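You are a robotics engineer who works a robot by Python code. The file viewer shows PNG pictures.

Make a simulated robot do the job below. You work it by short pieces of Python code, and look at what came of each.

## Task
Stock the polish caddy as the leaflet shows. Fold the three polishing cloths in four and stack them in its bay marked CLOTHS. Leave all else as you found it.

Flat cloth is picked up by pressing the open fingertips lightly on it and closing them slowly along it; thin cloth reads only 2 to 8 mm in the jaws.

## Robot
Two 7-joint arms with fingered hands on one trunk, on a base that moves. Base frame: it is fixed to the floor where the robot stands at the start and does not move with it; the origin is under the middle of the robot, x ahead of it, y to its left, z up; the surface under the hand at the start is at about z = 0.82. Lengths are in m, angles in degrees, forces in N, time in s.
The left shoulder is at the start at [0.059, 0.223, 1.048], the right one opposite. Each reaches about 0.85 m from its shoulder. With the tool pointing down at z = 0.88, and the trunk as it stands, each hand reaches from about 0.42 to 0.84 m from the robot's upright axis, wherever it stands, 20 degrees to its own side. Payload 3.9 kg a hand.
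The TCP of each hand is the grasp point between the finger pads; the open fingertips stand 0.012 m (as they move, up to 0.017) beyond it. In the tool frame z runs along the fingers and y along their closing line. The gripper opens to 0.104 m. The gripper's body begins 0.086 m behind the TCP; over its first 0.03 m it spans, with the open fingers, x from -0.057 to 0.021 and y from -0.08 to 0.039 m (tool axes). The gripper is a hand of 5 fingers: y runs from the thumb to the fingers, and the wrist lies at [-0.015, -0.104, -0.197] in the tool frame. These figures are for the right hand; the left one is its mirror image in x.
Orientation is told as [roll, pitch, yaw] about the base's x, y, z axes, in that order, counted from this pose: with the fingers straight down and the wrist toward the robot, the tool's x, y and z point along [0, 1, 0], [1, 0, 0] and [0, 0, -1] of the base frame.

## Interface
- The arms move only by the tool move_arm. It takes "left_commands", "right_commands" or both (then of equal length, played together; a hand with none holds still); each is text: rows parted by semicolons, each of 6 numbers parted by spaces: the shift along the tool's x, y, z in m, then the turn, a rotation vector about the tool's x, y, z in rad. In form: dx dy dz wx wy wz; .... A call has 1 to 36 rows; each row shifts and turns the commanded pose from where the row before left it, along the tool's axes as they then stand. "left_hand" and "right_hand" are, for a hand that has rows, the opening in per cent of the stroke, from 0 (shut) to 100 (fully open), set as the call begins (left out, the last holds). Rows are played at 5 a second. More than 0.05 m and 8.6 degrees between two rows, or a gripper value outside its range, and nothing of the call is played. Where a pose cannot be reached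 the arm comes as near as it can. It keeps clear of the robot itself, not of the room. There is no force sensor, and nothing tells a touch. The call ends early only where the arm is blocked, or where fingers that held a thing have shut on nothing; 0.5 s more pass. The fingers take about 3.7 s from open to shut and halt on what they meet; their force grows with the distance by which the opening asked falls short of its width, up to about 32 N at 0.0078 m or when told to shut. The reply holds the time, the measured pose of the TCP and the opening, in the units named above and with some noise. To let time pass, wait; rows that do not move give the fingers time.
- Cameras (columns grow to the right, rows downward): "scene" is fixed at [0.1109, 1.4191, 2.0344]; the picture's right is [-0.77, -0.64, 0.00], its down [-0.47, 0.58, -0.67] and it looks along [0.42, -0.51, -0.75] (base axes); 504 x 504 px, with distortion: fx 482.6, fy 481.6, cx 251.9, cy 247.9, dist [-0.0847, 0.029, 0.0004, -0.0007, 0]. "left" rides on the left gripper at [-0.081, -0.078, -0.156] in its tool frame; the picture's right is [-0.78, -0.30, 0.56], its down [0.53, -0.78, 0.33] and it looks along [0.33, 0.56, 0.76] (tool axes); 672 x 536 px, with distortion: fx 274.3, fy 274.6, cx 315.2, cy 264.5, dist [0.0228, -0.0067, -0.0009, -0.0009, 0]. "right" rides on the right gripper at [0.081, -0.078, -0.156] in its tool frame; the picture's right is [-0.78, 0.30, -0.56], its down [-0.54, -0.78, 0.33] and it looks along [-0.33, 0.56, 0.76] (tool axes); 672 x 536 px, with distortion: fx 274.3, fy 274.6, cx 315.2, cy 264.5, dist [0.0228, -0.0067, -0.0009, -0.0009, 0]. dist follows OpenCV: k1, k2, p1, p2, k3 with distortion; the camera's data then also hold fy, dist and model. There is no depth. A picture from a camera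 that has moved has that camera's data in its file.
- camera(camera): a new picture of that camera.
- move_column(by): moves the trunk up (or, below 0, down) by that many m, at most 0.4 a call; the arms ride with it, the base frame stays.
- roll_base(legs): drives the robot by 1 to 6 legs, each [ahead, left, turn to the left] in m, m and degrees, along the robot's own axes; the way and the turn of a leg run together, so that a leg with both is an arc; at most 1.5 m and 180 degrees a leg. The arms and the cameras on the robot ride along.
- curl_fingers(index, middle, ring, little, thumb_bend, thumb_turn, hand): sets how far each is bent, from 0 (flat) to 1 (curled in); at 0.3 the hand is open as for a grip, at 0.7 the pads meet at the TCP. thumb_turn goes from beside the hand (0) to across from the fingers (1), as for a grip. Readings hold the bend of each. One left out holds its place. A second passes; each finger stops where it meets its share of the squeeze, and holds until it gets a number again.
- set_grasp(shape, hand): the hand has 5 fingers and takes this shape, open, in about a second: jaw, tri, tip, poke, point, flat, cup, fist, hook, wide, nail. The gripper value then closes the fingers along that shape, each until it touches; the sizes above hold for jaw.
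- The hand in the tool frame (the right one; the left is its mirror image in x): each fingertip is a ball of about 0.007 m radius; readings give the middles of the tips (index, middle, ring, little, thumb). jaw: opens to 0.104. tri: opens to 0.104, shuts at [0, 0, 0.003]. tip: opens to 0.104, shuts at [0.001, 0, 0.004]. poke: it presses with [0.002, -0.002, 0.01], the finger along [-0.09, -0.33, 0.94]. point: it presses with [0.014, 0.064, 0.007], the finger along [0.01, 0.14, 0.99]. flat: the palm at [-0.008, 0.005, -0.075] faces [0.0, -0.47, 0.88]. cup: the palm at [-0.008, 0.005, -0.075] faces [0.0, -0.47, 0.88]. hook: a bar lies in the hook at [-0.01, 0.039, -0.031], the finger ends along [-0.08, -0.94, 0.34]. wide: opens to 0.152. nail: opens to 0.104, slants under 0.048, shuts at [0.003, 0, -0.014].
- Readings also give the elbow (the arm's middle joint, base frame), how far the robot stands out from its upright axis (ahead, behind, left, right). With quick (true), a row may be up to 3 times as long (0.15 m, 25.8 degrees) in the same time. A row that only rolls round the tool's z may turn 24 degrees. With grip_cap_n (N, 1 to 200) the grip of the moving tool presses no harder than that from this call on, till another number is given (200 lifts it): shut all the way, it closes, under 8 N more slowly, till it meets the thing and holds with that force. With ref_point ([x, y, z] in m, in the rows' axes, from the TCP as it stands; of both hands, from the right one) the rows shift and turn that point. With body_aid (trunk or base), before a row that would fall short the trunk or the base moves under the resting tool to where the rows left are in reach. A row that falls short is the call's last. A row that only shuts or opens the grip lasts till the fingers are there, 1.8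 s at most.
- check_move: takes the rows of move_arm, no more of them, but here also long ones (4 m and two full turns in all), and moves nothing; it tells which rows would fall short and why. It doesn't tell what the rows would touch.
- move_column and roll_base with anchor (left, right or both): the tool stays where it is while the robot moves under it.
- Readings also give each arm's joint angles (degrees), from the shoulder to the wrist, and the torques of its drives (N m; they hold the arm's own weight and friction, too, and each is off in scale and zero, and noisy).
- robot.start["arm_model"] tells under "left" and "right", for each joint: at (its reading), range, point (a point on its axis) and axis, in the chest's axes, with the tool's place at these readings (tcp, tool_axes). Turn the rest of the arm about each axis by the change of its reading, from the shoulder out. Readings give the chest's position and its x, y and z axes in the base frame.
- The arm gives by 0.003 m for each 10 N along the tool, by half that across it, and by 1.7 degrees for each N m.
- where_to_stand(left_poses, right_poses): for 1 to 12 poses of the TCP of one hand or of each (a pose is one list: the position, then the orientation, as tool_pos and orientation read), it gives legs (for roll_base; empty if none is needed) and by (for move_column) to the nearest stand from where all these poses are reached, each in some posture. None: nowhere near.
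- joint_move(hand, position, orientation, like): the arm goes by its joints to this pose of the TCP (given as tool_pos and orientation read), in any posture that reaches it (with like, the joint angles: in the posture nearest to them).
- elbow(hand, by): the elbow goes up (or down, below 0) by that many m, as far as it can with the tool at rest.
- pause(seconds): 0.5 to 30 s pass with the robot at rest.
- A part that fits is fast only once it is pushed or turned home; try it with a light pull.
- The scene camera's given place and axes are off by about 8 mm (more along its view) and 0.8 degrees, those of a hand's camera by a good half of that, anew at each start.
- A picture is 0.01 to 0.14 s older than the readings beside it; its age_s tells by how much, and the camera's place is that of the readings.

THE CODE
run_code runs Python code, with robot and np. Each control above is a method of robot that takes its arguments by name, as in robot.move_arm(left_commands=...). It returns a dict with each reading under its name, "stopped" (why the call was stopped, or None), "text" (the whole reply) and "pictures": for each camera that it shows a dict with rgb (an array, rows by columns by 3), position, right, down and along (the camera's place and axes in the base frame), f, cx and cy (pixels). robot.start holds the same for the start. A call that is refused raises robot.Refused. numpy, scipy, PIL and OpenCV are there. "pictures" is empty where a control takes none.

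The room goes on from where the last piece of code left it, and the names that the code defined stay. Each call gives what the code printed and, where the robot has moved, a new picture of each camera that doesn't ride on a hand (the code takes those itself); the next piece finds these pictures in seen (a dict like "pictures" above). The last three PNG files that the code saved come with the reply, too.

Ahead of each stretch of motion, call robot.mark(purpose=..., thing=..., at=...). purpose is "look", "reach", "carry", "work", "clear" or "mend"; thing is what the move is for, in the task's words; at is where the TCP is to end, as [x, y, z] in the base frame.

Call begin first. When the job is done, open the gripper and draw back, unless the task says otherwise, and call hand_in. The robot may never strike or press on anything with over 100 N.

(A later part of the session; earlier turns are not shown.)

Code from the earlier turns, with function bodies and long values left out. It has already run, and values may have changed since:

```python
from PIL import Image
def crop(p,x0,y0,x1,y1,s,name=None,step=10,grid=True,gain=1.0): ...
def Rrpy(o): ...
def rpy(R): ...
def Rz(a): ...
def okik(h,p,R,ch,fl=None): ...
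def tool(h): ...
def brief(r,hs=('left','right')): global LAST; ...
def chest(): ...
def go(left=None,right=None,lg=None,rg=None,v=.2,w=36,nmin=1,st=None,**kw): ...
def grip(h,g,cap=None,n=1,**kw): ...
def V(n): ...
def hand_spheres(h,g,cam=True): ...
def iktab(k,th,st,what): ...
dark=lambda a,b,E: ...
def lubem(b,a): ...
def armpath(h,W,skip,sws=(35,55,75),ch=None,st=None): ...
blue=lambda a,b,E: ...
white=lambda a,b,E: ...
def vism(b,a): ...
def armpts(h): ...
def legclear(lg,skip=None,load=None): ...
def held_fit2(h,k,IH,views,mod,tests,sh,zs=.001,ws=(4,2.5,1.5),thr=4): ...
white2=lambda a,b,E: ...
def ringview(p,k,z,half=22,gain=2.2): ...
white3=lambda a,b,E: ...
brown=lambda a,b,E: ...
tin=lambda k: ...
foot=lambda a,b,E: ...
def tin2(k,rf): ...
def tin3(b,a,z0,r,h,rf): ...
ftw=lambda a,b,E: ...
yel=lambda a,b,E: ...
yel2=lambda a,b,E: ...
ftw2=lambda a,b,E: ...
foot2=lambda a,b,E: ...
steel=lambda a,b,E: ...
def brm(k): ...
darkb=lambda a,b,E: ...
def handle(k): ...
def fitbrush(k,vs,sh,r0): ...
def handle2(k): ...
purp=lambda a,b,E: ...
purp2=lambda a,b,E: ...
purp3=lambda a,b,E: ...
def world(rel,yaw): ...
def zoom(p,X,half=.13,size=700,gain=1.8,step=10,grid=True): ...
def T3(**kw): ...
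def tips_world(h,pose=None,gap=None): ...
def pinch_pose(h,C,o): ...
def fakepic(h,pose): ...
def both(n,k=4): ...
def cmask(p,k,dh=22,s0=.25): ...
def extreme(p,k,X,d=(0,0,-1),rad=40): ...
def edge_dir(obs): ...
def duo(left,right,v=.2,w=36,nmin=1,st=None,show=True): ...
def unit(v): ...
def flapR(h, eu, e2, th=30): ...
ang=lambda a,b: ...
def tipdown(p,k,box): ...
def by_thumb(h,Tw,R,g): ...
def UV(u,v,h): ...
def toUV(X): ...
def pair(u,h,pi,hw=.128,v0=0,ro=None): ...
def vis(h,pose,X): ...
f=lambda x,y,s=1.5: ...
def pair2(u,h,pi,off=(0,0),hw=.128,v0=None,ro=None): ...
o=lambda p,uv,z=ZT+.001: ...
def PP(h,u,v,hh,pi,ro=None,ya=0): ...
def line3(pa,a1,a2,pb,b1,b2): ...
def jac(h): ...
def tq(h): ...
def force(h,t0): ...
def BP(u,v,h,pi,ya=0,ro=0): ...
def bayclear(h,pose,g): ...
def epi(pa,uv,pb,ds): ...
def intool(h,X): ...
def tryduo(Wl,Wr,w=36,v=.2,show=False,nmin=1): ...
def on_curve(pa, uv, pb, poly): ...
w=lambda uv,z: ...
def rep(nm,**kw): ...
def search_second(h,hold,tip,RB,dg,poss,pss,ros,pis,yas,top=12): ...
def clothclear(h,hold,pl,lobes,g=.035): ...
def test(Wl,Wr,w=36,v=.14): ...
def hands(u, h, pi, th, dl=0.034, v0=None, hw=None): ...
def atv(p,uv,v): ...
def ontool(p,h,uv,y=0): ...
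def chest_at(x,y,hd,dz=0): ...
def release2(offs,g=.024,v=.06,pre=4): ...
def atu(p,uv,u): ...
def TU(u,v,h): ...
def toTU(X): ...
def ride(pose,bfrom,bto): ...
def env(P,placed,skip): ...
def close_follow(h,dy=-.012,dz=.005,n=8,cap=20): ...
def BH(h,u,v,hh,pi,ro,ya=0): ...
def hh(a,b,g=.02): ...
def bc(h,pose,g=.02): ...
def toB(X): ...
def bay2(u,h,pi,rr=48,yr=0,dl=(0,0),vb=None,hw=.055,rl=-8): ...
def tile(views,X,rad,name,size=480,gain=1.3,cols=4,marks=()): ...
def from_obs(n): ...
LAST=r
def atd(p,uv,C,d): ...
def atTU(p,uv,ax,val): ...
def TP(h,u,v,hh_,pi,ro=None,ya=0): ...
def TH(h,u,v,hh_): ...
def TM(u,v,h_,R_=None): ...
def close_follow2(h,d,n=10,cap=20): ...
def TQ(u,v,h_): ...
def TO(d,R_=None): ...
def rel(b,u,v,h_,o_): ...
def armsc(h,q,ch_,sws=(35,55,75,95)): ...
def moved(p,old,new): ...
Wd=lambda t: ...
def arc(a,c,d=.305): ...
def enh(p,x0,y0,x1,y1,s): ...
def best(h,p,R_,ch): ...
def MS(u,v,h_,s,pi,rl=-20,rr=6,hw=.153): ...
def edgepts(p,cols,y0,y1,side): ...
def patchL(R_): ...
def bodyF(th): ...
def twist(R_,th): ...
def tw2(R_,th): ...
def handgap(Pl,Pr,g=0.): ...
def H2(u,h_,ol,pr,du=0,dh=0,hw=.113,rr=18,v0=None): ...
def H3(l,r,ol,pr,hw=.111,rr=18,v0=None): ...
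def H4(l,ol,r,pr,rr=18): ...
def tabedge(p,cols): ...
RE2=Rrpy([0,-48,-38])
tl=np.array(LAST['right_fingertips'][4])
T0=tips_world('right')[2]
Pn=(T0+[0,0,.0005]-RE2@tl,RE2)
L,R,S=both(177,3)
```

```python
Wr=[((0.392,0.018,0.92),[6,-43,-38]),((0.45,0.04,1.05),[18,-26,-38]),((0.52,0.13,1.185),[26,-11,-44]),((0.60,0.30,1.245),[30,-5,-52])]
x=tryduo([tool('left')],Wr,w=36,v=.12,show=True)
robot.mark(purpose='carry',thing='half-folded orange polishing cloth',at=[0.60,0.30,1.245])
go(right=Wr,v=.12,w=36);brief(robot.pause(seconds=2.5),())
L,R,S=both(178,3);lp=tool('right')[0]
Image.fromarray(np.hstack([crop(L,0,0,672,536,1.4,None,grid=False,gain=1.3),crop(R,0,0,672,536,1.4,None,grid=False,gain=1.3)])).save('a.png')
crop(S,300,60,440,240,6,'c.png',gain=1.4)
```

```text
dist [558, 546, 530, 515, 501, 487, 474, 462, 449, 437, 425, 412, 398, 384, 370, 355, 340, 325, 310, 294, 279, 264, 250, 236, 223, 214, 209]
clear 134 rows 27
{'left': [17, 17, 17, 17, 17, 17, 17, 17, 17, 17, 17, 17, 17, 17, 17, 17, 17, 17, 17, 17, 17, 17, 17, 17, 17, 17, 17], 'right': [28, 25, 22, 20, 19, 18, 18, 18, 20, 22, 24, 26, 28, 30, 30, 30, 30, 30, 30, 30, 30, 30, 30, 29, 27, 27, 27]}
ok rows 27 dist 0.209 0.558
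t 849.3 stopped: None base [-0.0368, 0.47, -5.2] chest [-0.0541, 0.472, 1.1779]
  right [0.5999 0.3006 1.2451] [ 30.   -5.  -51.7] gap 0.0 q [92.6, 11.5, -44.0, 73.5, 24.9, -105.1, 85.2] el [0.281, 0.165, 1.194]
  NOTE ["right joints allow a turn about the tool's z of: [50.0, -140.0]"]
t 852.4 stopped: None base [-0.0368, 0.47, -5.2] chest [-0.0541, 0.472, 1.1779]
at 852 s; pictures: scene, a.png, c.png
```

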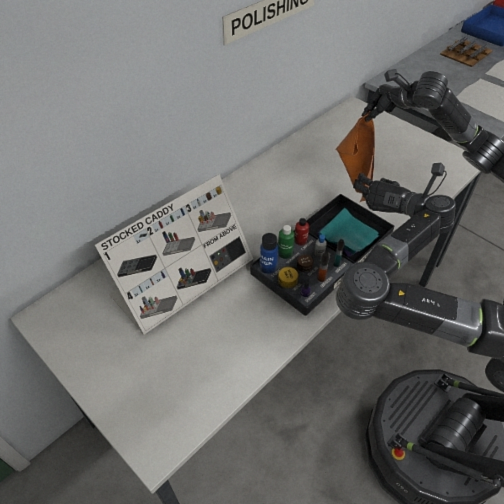

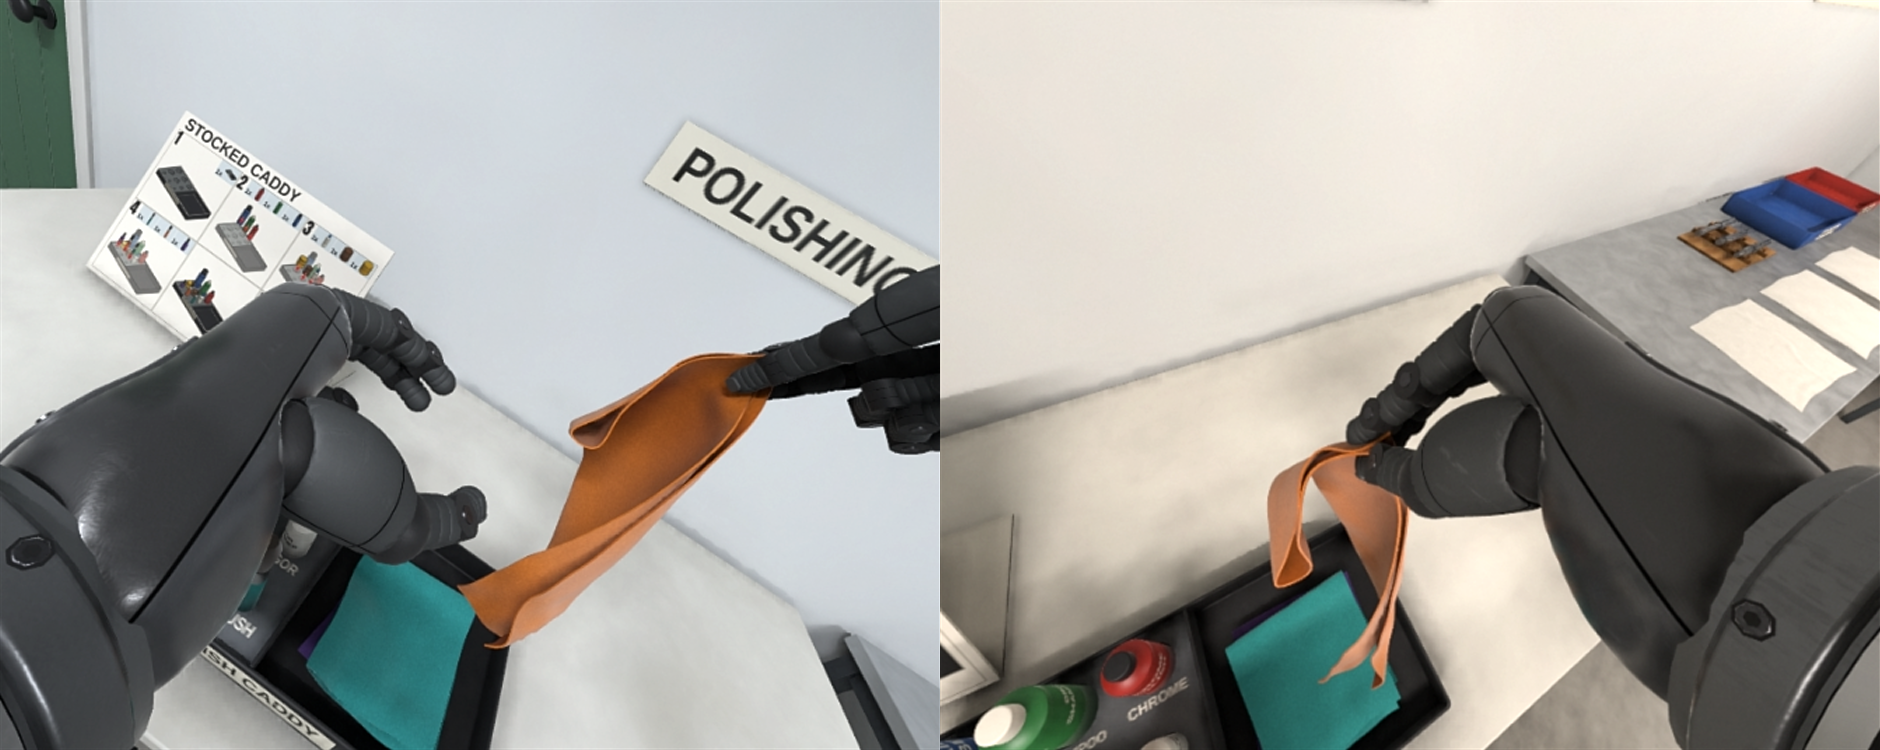

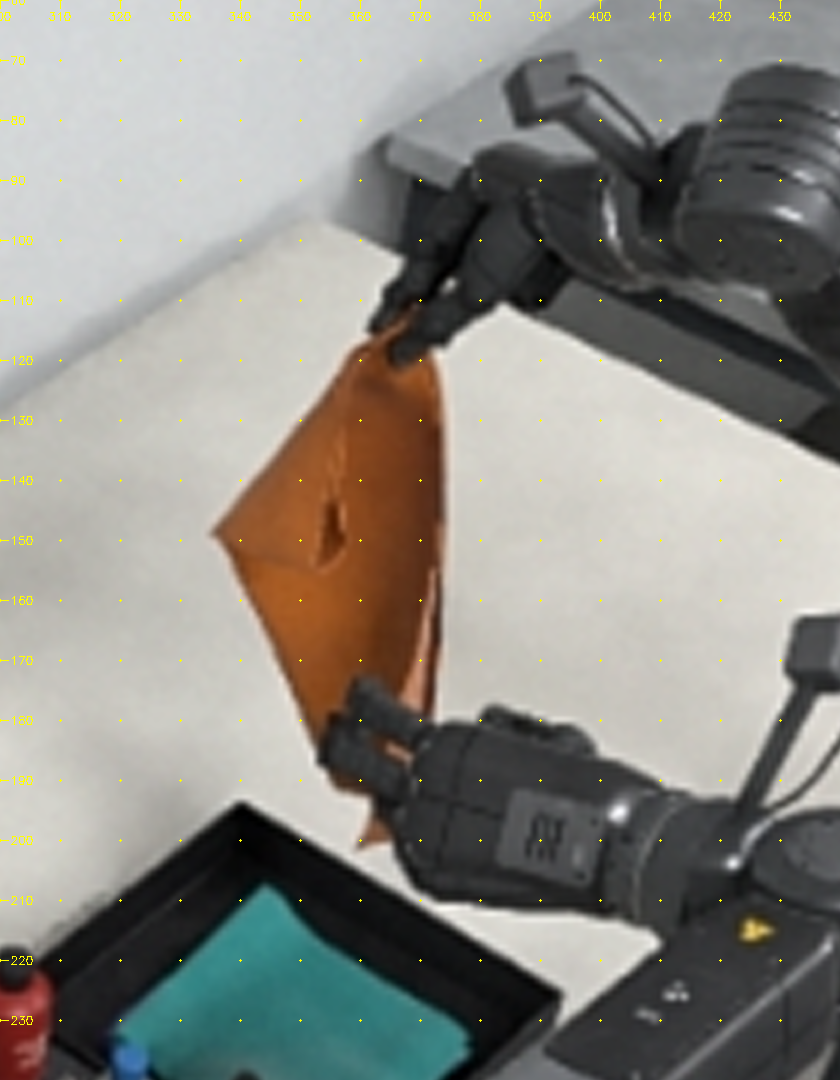

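```python
crop(L,380,235,570,400,8,'a.png',gain=1.6);crop(R,200,300,360,500,7,'b.png',gain=1.3)
crop(S,325,105,385,170,16,'c.png',gain=1.7,step=5)
```

```text
at 852 s; pictures: a.png, b.png, c.png
```

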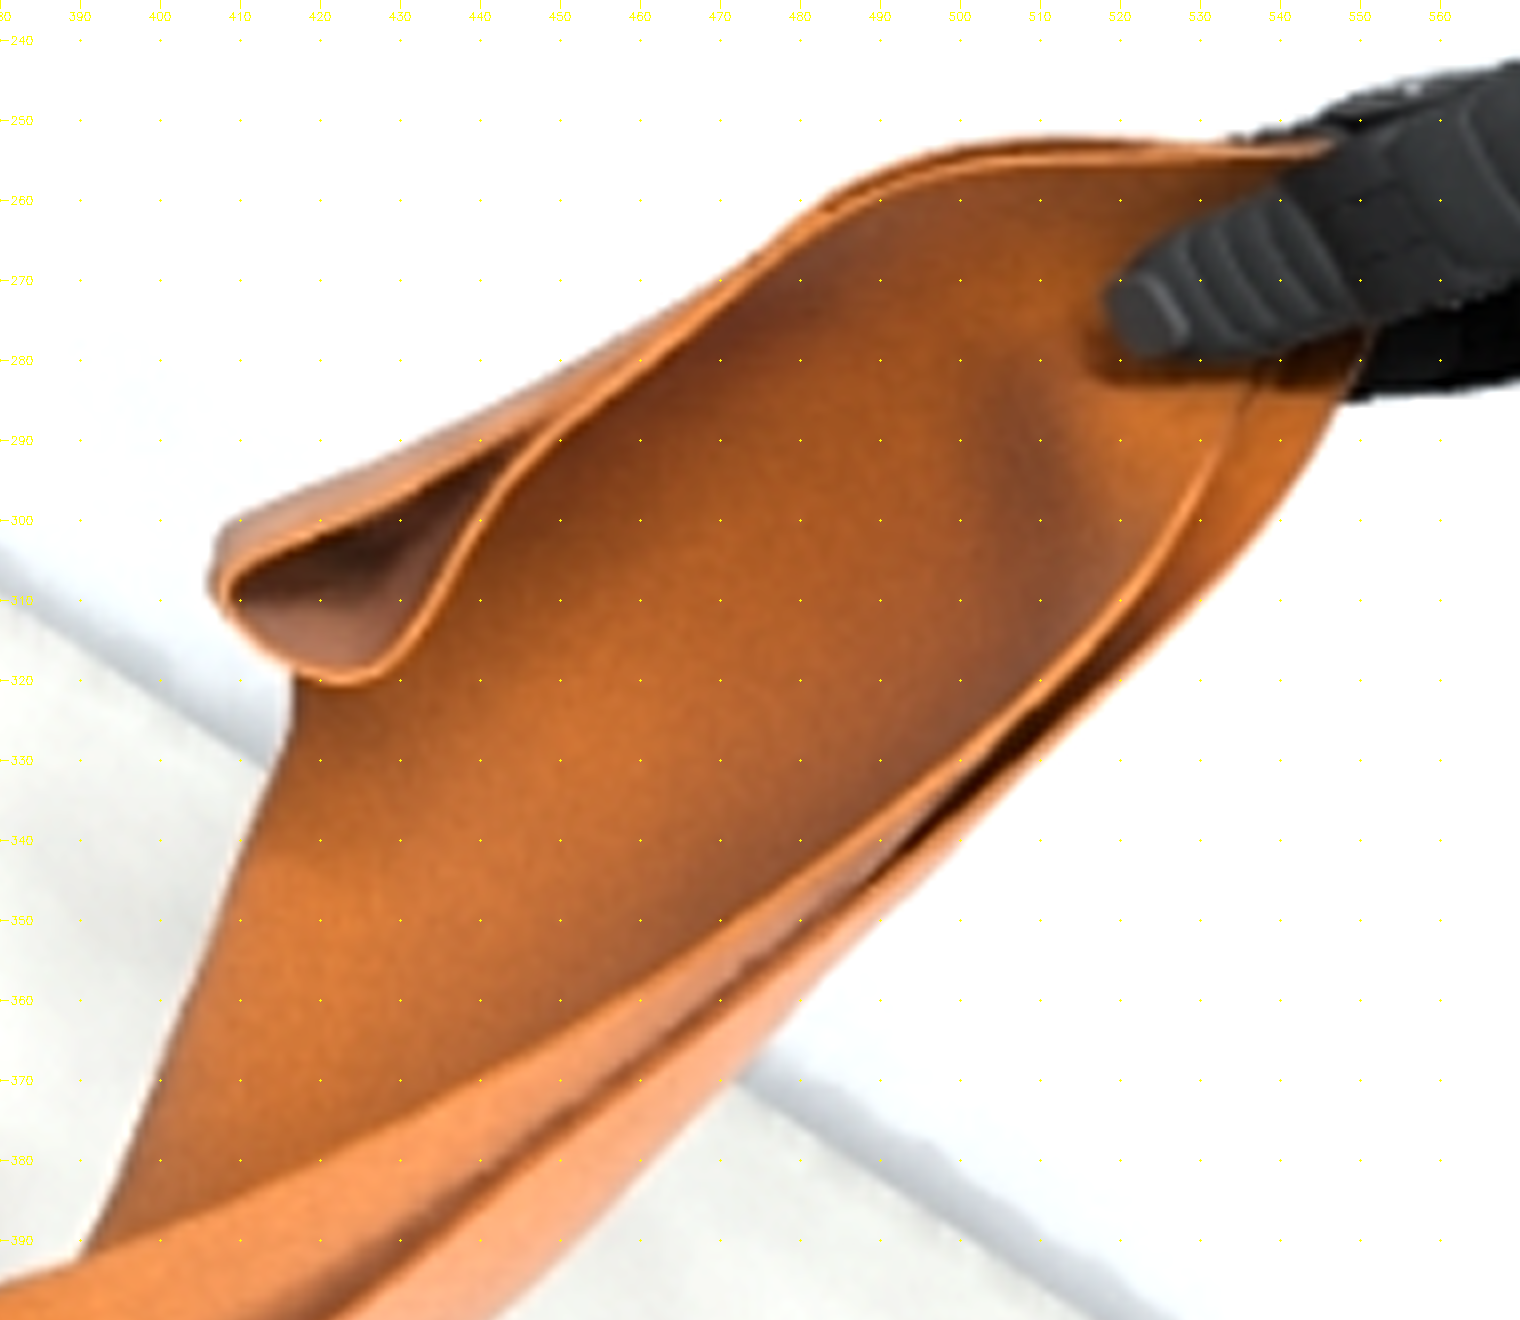

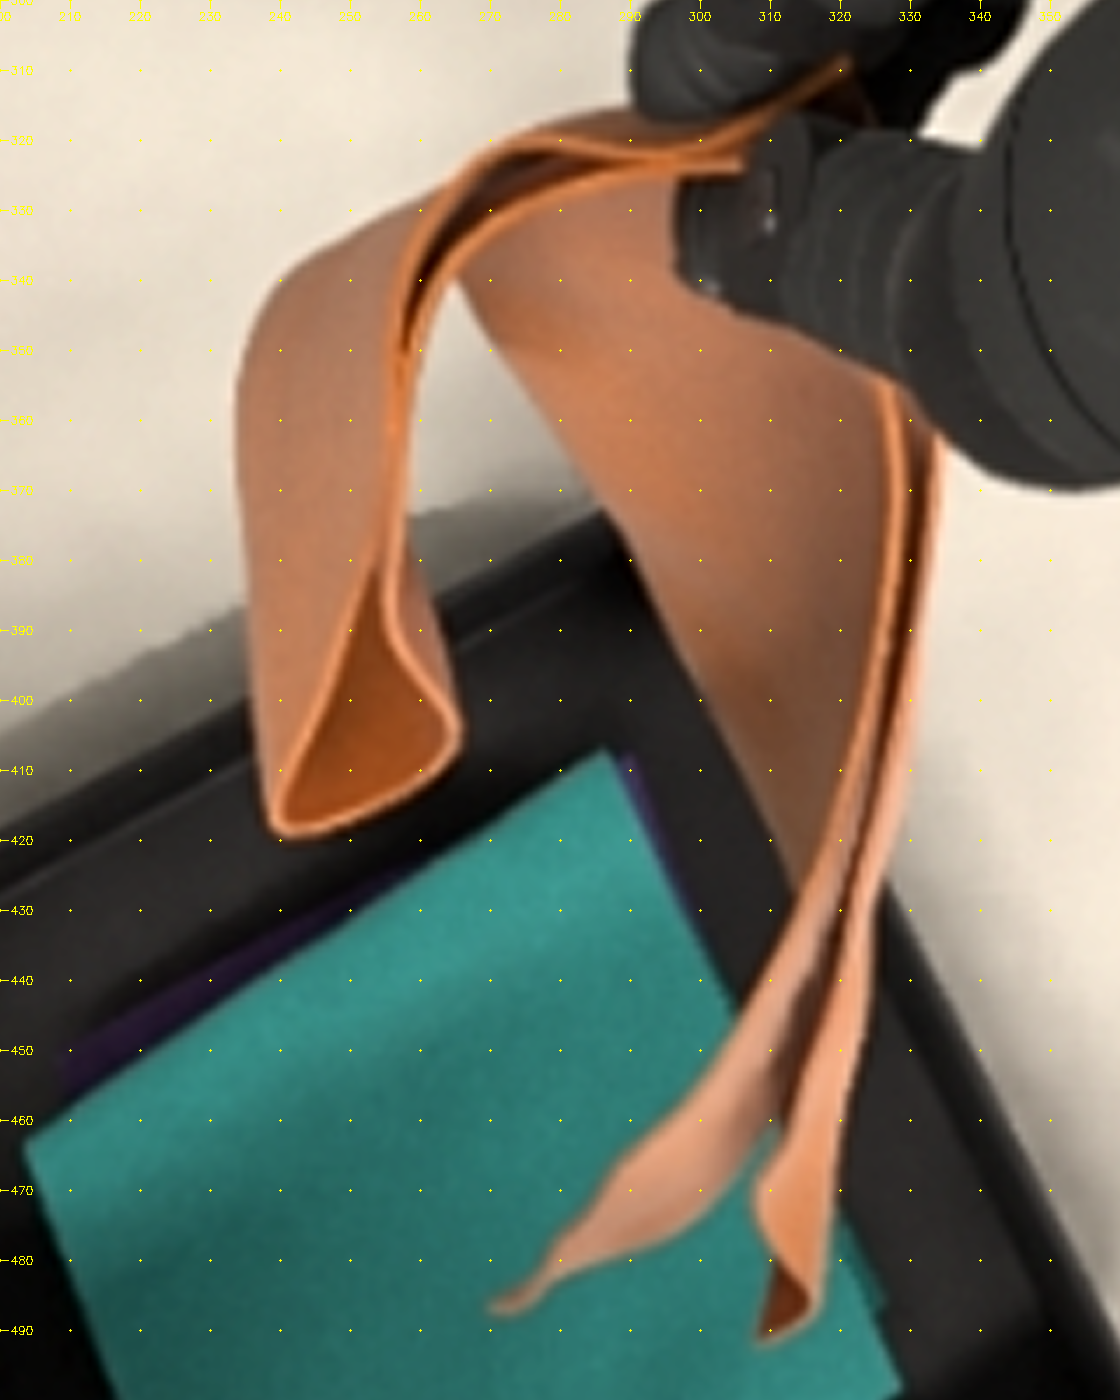

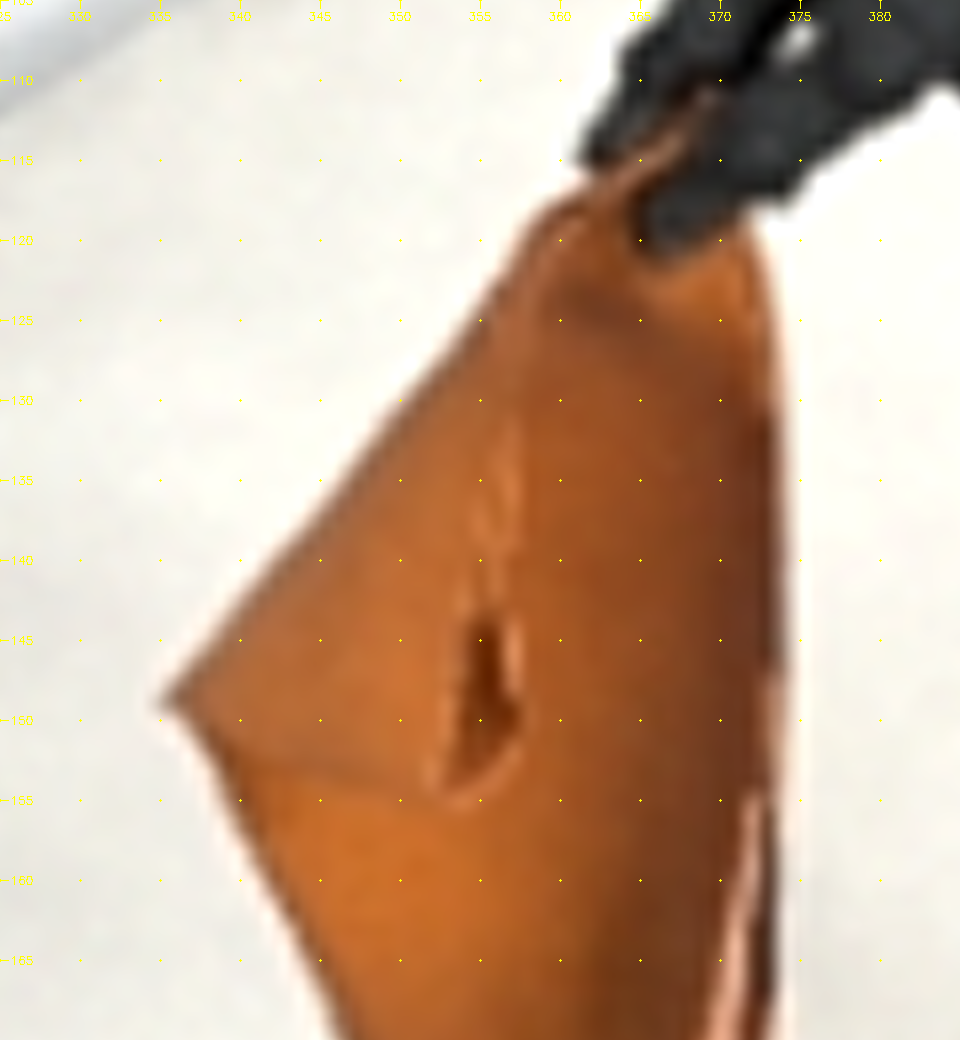

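```python
Ko=rep('Ko',L178=(408,309),R178=(240,418.5),S178=(352.5,155))
Ki=rep('Ki',L178=(426,319.5),R178=(265,405),S178=(357.5,150.5))
Kr=rep('ridge',L178=(407,302),R178=(235,350),S178=(335,149))
Ro=[(300,321),(290,322),(277,320),(268,323),(260,333),(256,348),(256,366),(254,380),(248,397),(240,415)]
Ri=[(305,323),(290,324),(277,328),(266,335),(259,347),(257,366),(256,384),(257,392),(264,402)]
Po=[];Pi=[]
for uv in[(512,252.5),(497,254),(482,261),(465,274),(445,287),(428,297),(412,305)]:
    X,e=on_curve(L,uv,R,Ro);Po.append(X);print('o',uv,(X-lp).round(3),round(e,1))
for uv in[(512,255),(497,256.5),(482,262.5),(465,277),(447,290),(438,303),(430,316)]:
    X,e=on_curve(L,uv,R,Ri);Pi.append(X);print('i',uv,(X-lp).round(3),round(e,1))
C=np.array([lp]+Po+[Ko,Ki]+Pi[::-1]+[lp]);s=np.r_[0,np.cumsum(np.linalg.norm(np.diff(C,axis=0),axis=1))];print(s.round(3))
Rl_=[(327,356),(328,375),(326,395),(322,415),(314,435),(303,452),(288,466),(277,481),(270,486)]
LEp=[]
for uv in[(530,295),(510,320),(480,344),(440,370),(400,387)]:
    X,e=on_curve(L,uv,R,Rl_);LEp.append(X);print('long',uv,(X-lp).round(3),round(e,1))
o1=rep('o1',L178=(327,419),R178=(270,486));o2=rep('o2',L178=(346.5,461),R178=(308,492))
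for uv in[(340,152.5),(346,153.5)]:
    X,e=on_curve(S,uv,R,[(239,417),(236,390),(234,360)]);print('crease',(X-lp).round(3),round(e,1))
```

```text
Ko [0.5897 0.3669 1.1487] err 0.7 rel [-0.01   0.066 -0.096] d 0.117
Ki [0.5867 0.346  1.1522] err 1.4 rel [-0.013  0.045 -0.093] d 0.104
ridge [0.6582 0.3446 1.1195] err 1.8 rel [ 0.058  0.044 -0.126] d 0.145
o (512, 252.5) [ 0.009  0.025 -0.   ] 0.3
o (497, 254) [ 0.01   0.033 -0.008] 0.1
o (482, 261) [-0.012  0.049 -0.015] 0.0
o (465, 274) [-0.009  0.05  -0.033] 0.2
o (445, 287) [-0.009  0.055 -0.054] 0.2
o (428, 297) [-0.009  0.06  -0.072] 0.2
o (412, 305) [-0.009  0.066 -0.09 ] 1.5
i (512, 255) [ 0.004  0.026 -0.001] 0.1
i (497, 256.5) [-0.029  0.052 -0.002] 0.1
i (482, 262.5) [-0.016  0.05  -0.015] 0.2
i (465, 277) [-0.01   0.048 -0.035] 0.4
i (447, 290) [-0.003  0.048 -0.058] 2.9
i (438, 303) [ 0.024  0.032 -0.089] 0.0
i (430, 316) [ 0.049  0.015 -0.122] 0.1
[0.    0.027 0.038 0.065 0.084 0.105 0.124 0.143 0.149 0.171 0.246 0.291 0.335 0.359 0.38  0.399 0.44  0.467]
long (530, 295) [-0.046  0.021 -0.01 ] 0.1
long (510, 320) [-0.038  0.009 -0.038] 0.1
long (480, 344) [-0.048  0.016 -0.067] 0.1
long (440, 370) [-0.054  0.024 -0.108] 0.2
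long (400, 387) [-0.057  0.038 -0.15 ] 0.2
o1 [0.5391 0.3681 0.9935] err 0.1 rel [-0.061  0.068 -0.252] d 0.267
o2 [0.5094 0.3348 0.9929] err 0.1 rel [-0.09   0.034 -0.252] d 0.27
crease [-0.461  1.062  0.724] 14562.4
crease [-0.462  1.061  0.724] 14562.4
at 852 s; pictures: none, as the robot has not moved
```

```python
K=(Ko+Ki)/2;eu=unit([0,-.1,.99]);e2=unit([.07,-.010,-.022]);RB,dg=flapR('left',eu,e2,8);print(rpy(RB).round(1),dg,ang(eu,e2))
Kp=K+.021*e2+.015*eu;print((Kp-lp).round(3))
longedge=[lp+[-.025,-.003,-.012],lp+[-.038,.009,-.038],lp+[-.048,.016,-.067],lp+[-.054,.024,-.108],lp+[-.057,.038,-.15],o1]
LE=np.concatenate([np.linspace(a,b,10) for a,b in zip([lp]+longedge[:-1],longedge)])
ch=chest();pR,RR=tool('right')
for ps in(0,-15,-30):
    Q=Rz(ps);print('right yaw',ps,round(okik('right',pR,Q@RR,ch,0)))
    for o_ in([-66,-8,35],[-66,-8,45],[-66,-8,55],[-66,-8,65],[-66,-8,75]):
        o2_=[o_[0],o_[1],o_[2]+ps];Rl=Rrpy(o2_);P=pinch_pose('left',lp+Q@(Kp-lp),o2_);Sx=hand_spheres('left',.044);Ph=Sx[:,:3]@Rl.T+P[0];LEq=(LE-lp)@Q.T+lp
        print('  ',o_,round(ang(Rl[:,1],Q@RB[:,1])),round(ang(Rl[:,2],Q@RB[:,2])),'ik',round(okik('left',*P,ch,0)),round(okik('left',P[0]-.06*Rl[:,2],Rl,ch,0)),'hh',hh(P,(pR,Q@RR),.044),'long edge',round((np.linalg.norm(Ph[:,None]-LEq[None],axis=2)-Sx[:,3][:,None]).min()*1000))
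```

```text
[-88.8  -5.7  80.1] [ 0.7888 -0.1966  0.5824] 106.37992455568467
[ 0.008  0.052 -0.086]
right yaw 0 26
   [-66, -8, 35] 45 46 ik 30 30 hh 39 long edge 24
   [-66, -8, 45] 35 38 ik 30 25 hh 23 long edge 17
   [-66, -8, 55] 25 31 ik 23 16 hh 9 long edge 10
   [-66, -8, 65] 15 25 ik 15 7 hh 1 long edge 1
   [-66, -8, 75] 6 23 ik 10 1 hh -3 long edge -9
right yaw -15 15
   [-66, -8, 35] 45 46 ik 30 30 hh 39 long edge 24
   [-66, -8, 45] 35 38 ik 30 30 hh 23 long edge 17
   [-66, -8, 55] 25 31 ik 30 30 hh 9 long edge 10
   [-66, -8, 65] 15 25 ik 27 22 hh 1 long edge 1
   [-66, -8, 75] 6 23 ik 21 13 hh -3 long edge -9
right yaw -30 6
   [-66, -8, 35] 45 46 ik 30 30 hh 39 long edge 24
   [-66, -8, 45] 35 38 ik 30 30 hh 23 long edge 17
   [-66, -8, 55] 25 31 ik 30 30 hh 9 long edge 10
   [-66, -8, 65] 15 25 ik 30 30 hh 1 long edge 1
   [-66, -8, 75] 6 23 ik 28 29 hh -3 long edge -9
at 852 s; pictures: none, as the robot has not moved
```

```python
res=[]
for ro in(-82,-90,-98):
  for pi in(-12,-4,4):
    for ya in(45,52,59,66):
        o_=[ro,pi,ya];Rl=Rrpy(o_);P=pinch_pose('left',Kp,o_);Sx=hand_spheres('left',.044);Ph=Sx[:,:3]@Rl.T+P[0]
        res.append((o_,round(ang(Rl[:,1],RB[:,1])),round(ang(-Rl[:,0],eu)),'ik',round(okik('left',*P,ch,0)),round(okik('left',P[0]-.06*Rl[:,2],Rl,ch,0)),'hh',hh(P,(pR,RR),.044),'le',round((np.linalg.norm(Ph[:,None]-LE[None],axis=2)-Sx[:,3][:,None]).min()*1000)))
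for r in res: print(*r)
```

```text
[-82, -12, 45] 35 9 ik 29 30 hh 70 le 18
[-82, -12, 52] 28 9 ik 25 30 hh 69 le 13
[-82, -12, 59] 22 9 ik 21 24 hh 63 le 7
[-82, -12, 66] 15 9 ik 18 18 hh 57 le 0
[-82, -4, 45] 35 4 ik 28 30 hh 65 le 19
[-82, -4, 52] 28 4 ik 24 29 hh 61 le 14
[-82, -4, 59] 21 5 ik 20 21 hh 52 le 8
[-82, -4, 66] 14 6 ik 16 15 hh 45 le 1
[-82, 4, 45] 36 9 ik 28 30 hh 61 le 20
[-82, 4, 52] 30 10 ik 24 26 hh 55 le 15
[-82, 4, 59] 23 10 ik 20 19 hh 45 le 9
[-82, 4, 66] 17 11 ik 16 13 hh 36 le 3
[-90, -12, 45] 35 9 ik 24 28 hh 71 le 19
[-90, -12, 52] 28 8 ik 23 28 hh 71 le 13
[-90, -12, 59] 22 8 ik 22 27 hh 71 le 7
[-90, -12, 66] 15 7 ik 18 23 hh 70 le 1
[-90, -4, 45] 35 4 ik 22 26 hh 67 le 19
[-90, -4, 52] 28 4 ik 20 24 hh 67 le 14
[-90, -4, 59] 21 3 ik 18 23 hh 66 le 7
[-90, -4, 66] 14 3 ik 17 20 hh 66 le 1
[-90, 4, 45] 36 9 ik 20 26 hh 63 le 19
[-90, 4, 52] 30 9 ik 16 22 hh 62 le 14
[-90, 4, 59] 23 9 ik 14 18 hh 62 le 8
[-90, 4, 66] 17 10 ik 12 16 hh 61 le 2
[-98, -12, 45] 35 14 ik 22 28 hh 72 le 19
[-98, -12, 52] 28 14 ik 19 25 hh 72 le 13
[-98, -12, 59] 22 13 ik 15 21 hh 72 le 7
[-98, -12, 66] 15 12 ik 12 18 hh 72 le 1
[-98, -4, 45] 35 12 ik 21 27 hh 67 le 18
[-98, -4, 52] 28 12 ik 18 24 hh 67 le 13
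[-98, -4, 59] 21 11 ik 14 20 hh 68 le 6
[-98, -4, 66] 14 10 ik 10 15 hh 68 le 0
[-98, 4, 45] 36 15 ik 20 26 hh 63 le 18
[-98, 4, 52] 30 14 ik 17 22 hh 63 le 13
[-98, 4, 59] 23 14 ik 13 18 hh 63 le 7
[-98, 4, 66] 17 14 ik 9 14 hh 63 le 0
at 852 s; pictures: none, as the robot has not moved
```

```python
o_=[-87,-10,54];Kp=K+.021*e2+.013*eu;P=pinch_pose('left',Kp,o_);Rl=P[1];gL=.048
Pi2=[lp+[-.010,.048,-.035],lp+[-.009,.049,-.058],lp+[-.010,.051,-.072],Ki]
flap=[X+t*e2 for X in Po[3:]+[Ko]+Pi2 for t in(0,.015,.03,.045)]
print([((X-P[0])@Rl).round(3).tolist() for X in[Ko,Ki,Po[5],Pi2[2],Ko+.03*e2,Ki+.03*e2]])
for dy in(0,-.004):
    Pq=P[0]+dy*Rl[:,1]
    Wl=[(Pq-.09*Rl[:,2]-.012*Rl[:,1],Rrpy([-80,-9,50])),(Pq-.05*Rl[:,2]-.007*Rl[:,1],Rl),(Pq-.025*Rl[:,2]-.004*Rl[:,1],Rl),(Pq,Rl)]
    x=tryduo(Wl,[tool('right')],v=.08,show=False)
    Sx=hand_spheres('left',gL)
    for nm,Cl in(('flap',np.array(flap)),('long',LE)):
        print(dy,nm,[round((np.linalg.norm((Sx[:,:3]@q[1].T+q[0])[:,None]-Cl[None],axis=2)-Sx[:,3][:,None]).min()*1000) for q in x[1]['left']])
```

```text
[[0.01, -0.0, -0.019], [0.002, -0.018, -0.01], [-0.015, -0.001, -0.016], [-0.017, -0.008, -0.012], [0.02, 0.011, 0.006], [0.012, -0.007, 0.016]]
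ok rows 12 dist 0.103 0.204
0 flap [123, 111, 96, 82, 67, 53, 40, 29, 20, 9, 8, 6]
0 long [127, 113, 97, 80, 63, 47, 33, 22, 16, 13, 11, 11]
ok rows 13 dist 0.102 0.204
-0.004 flap [123, 113, 99, 86, 73, 59, 46, 34, 23, 16, 11, 8, 7]
-0.004 long [127, 115, 100, 85, 70, 54, 40, 27, 17, 12, 9, 7, 7]
at 852 s; pictures: scene
```

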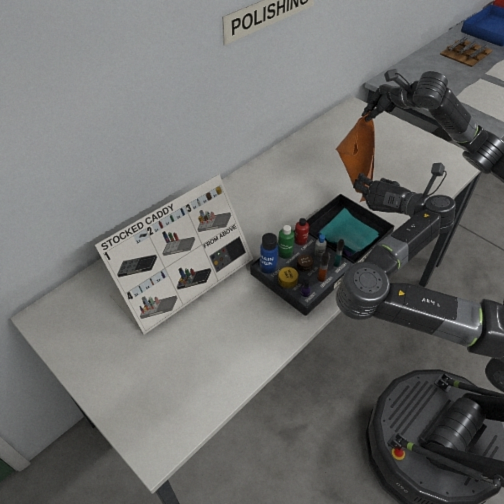

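```python
Pq=P[0]-.003*Rl[:,1]+.004*Rl[:,2]+[0,0,.005]
Wl=[(Pq-.09*Rl[:,2]-.008*Rl[:,1],Rrpy([-80,-9,50])),(Pq-.05*Rl[:,2]-.005*Rl[:,1],Rl),(Pq-.025*Rl[:,2]-.003*Rl[:,1],Rl),(Pq,Rl)]
x=tryduo(Wl,[tool('right')],v=.08,show=True)
for nm,Cl in(('flap',np.array(flap)),('long',LE)):
    print(nm,[round((np.linalg.norm((Sx[:,:3]@q[1].T+q[0])[:,None]-Cl[None],axis=2)-Sx[:,3][:,None]).min()*1000) for q in x[1]['left']])
robot.mark(purpose='reach',thing='crease corner of the half-folded orange cloth',at=Pq.round(3).tolist())
go(left=Wl,v=.08)
L,R,S=both(179,2)
crop(L,240,200,530,420,6,'a.png',gain=1.7);crop(R,150,300,345,500,6,'b.png',gain=1.3)
```

```text
dist [204, 194, 181, 168, 156, 144, 133, 123, 115, 107, 101, 98, 97]
clear 72 rows 13
{'left': [18, 21, 23, 24, 24, 26, 29, 29, 28, 27, 25, 24, 24], 'right': [26, 26, 26, 26, 26, 26, 26, 26, 26, 26, 26, 26, 26]}
ok rows 13 dist 0.097 0.204
flap [123, 112, 99, 85, 72, 58, 45, 33, 23, 17, 11, 7, 3]
long [127, 115, 100, 85, 69, 54, 39, 27, 18, 14, 10, 8, 7]
t 856.2 stopped: None base [-0.0368, 0.47, -5.2] chest [-0.0536, 0.471, 1.1776]
  left [0.6046 0.3479 1.1624] [-86.8 -10.1  53.8] gap 0.0456 q [74.2, 4.9, -73.5, 85.5, -21.2, -81.3, 157.7] el [0.317, 0.671, 1.081]
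  NOTE ["left joints allow a turn about the tool's z of: [230.0, -90.0]"]
at 856 s; pictures: scene, a.png, b.png
```

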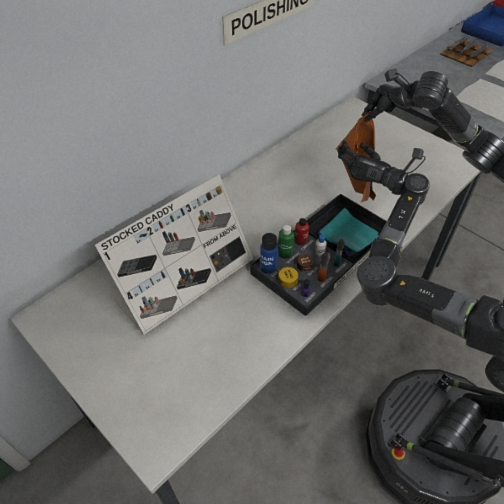

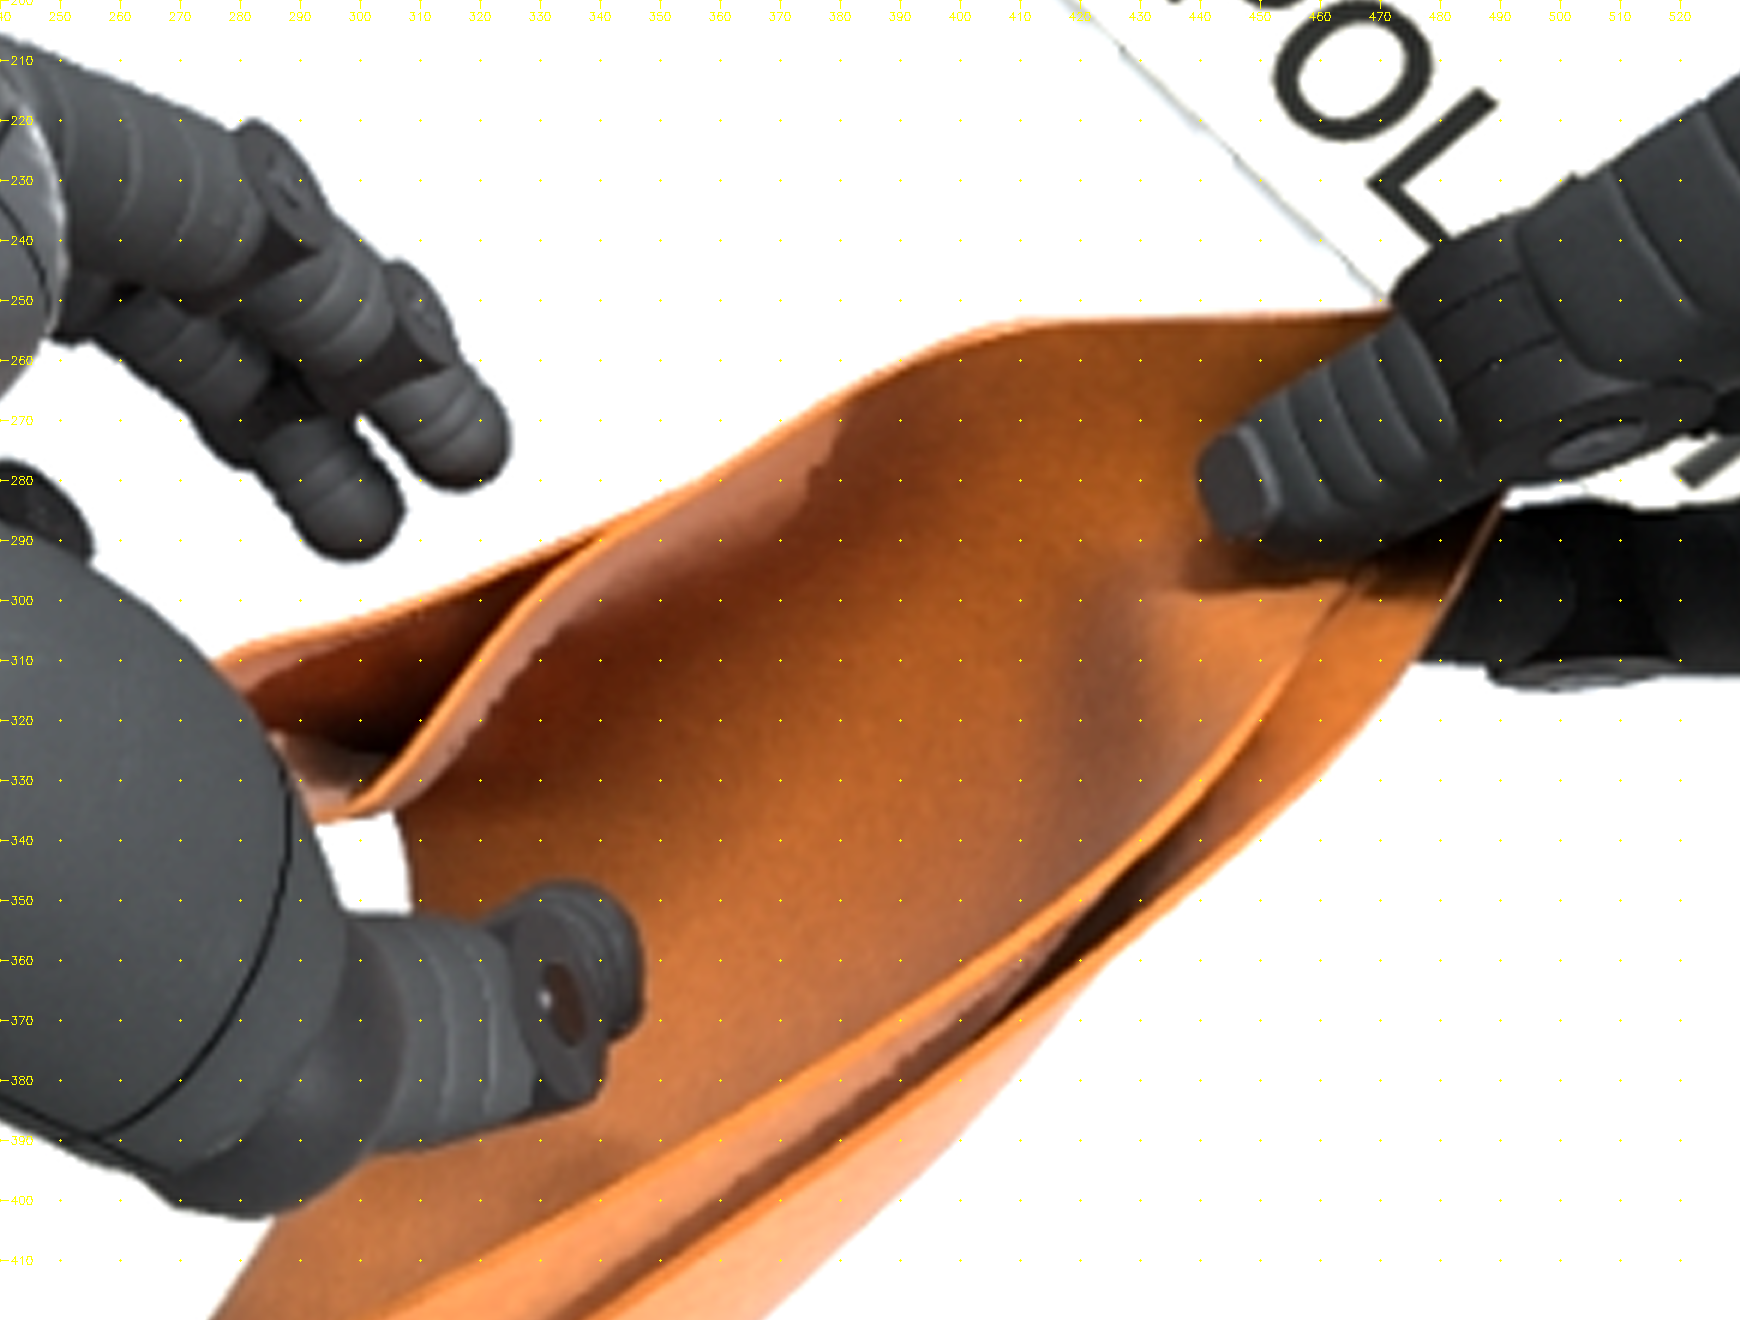

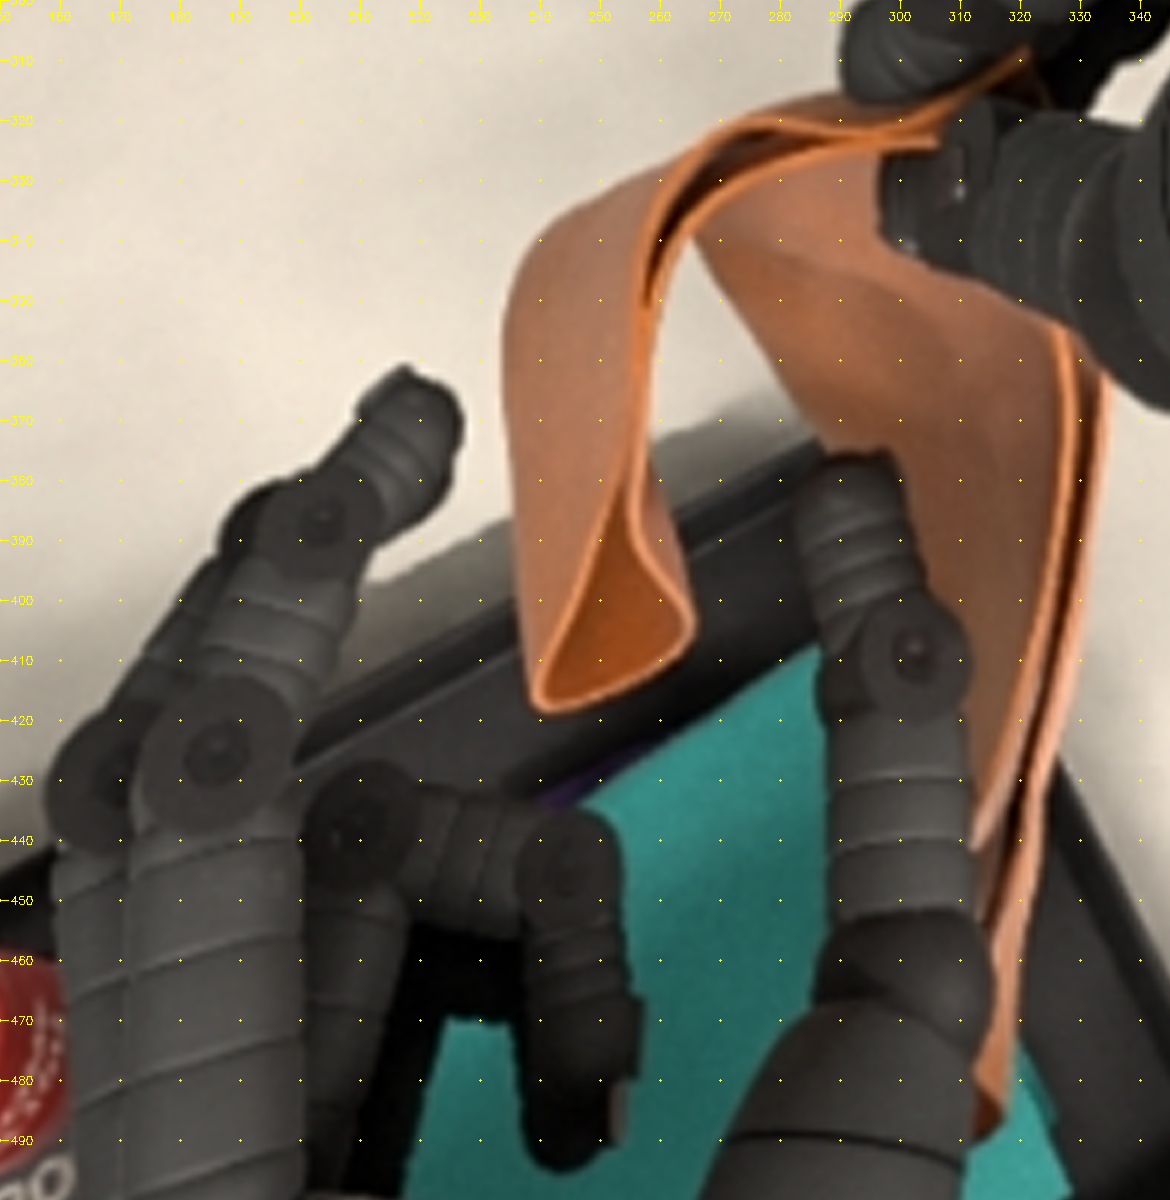

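```python
X=T3(L179=(300,335),R179=(265,405));print('Ki',intool('left',X).round(3))
X=T3(L179=(336,290),R179=(254.5,381));print('join',intool('left',X).round(3))
if intool('left',T3(L179=(300,335),R179=(265,405)))[2]<-.009:
    grip('left',0,cap=20)
    L,R,S=both(180,2)
    crop(L,240,200,530,420,5,'a.png',gain=1.7);crop(R,170,300,345,500,5,'b.png',gain=1.3)
    print(np.linalg.norm(tool('left')[0]-tool('right')[0]))
```

```text
[0.5861 0.345  1.154 ] [[0.4, 0.4], [-0.4, 0.2]]
Ki [ 0.007 -0.015 -0.013]
[0.5985 0.3477 1.1869] [[2.1, 1.9], [-2.2, 1.3]]
join [-0.024  0.    -0.006]
[0.5861 0.345  1.154 ] [[0.4, 0.4], [-0.4, 0.2]]
t 858.9 stopped: None base [-0.0368, 0.47, -5.2] chest [-0.0536, 0.471, 1.1776]
  left [0.6047 0.3479 1.1625] [-86.8 -10.1  53.9] gap 0.0 q [74.3, 4.9, -73.5, 85.5, -21.2, -81.2, 157.7] el [0.317, 0.671, 1.082]
  NOTE ["left joints allow a turn about the tool's z of: [230.0, -90.0]"]
  tips [[-0.0051, 0.0014, 0.0046], [0.0093, 0.0031, 0.005], [0.0256, -0.0072, -0.0618], [0.0358, -0.0072, -0.0673], [0.0014, -0.0123, 0.0036]] bend [0.7, 0.71, 0.99, 1.0, 0.7, 1.0]
0.09566755426477684
at 861 s; pictures: scene, a.png, b.png
```

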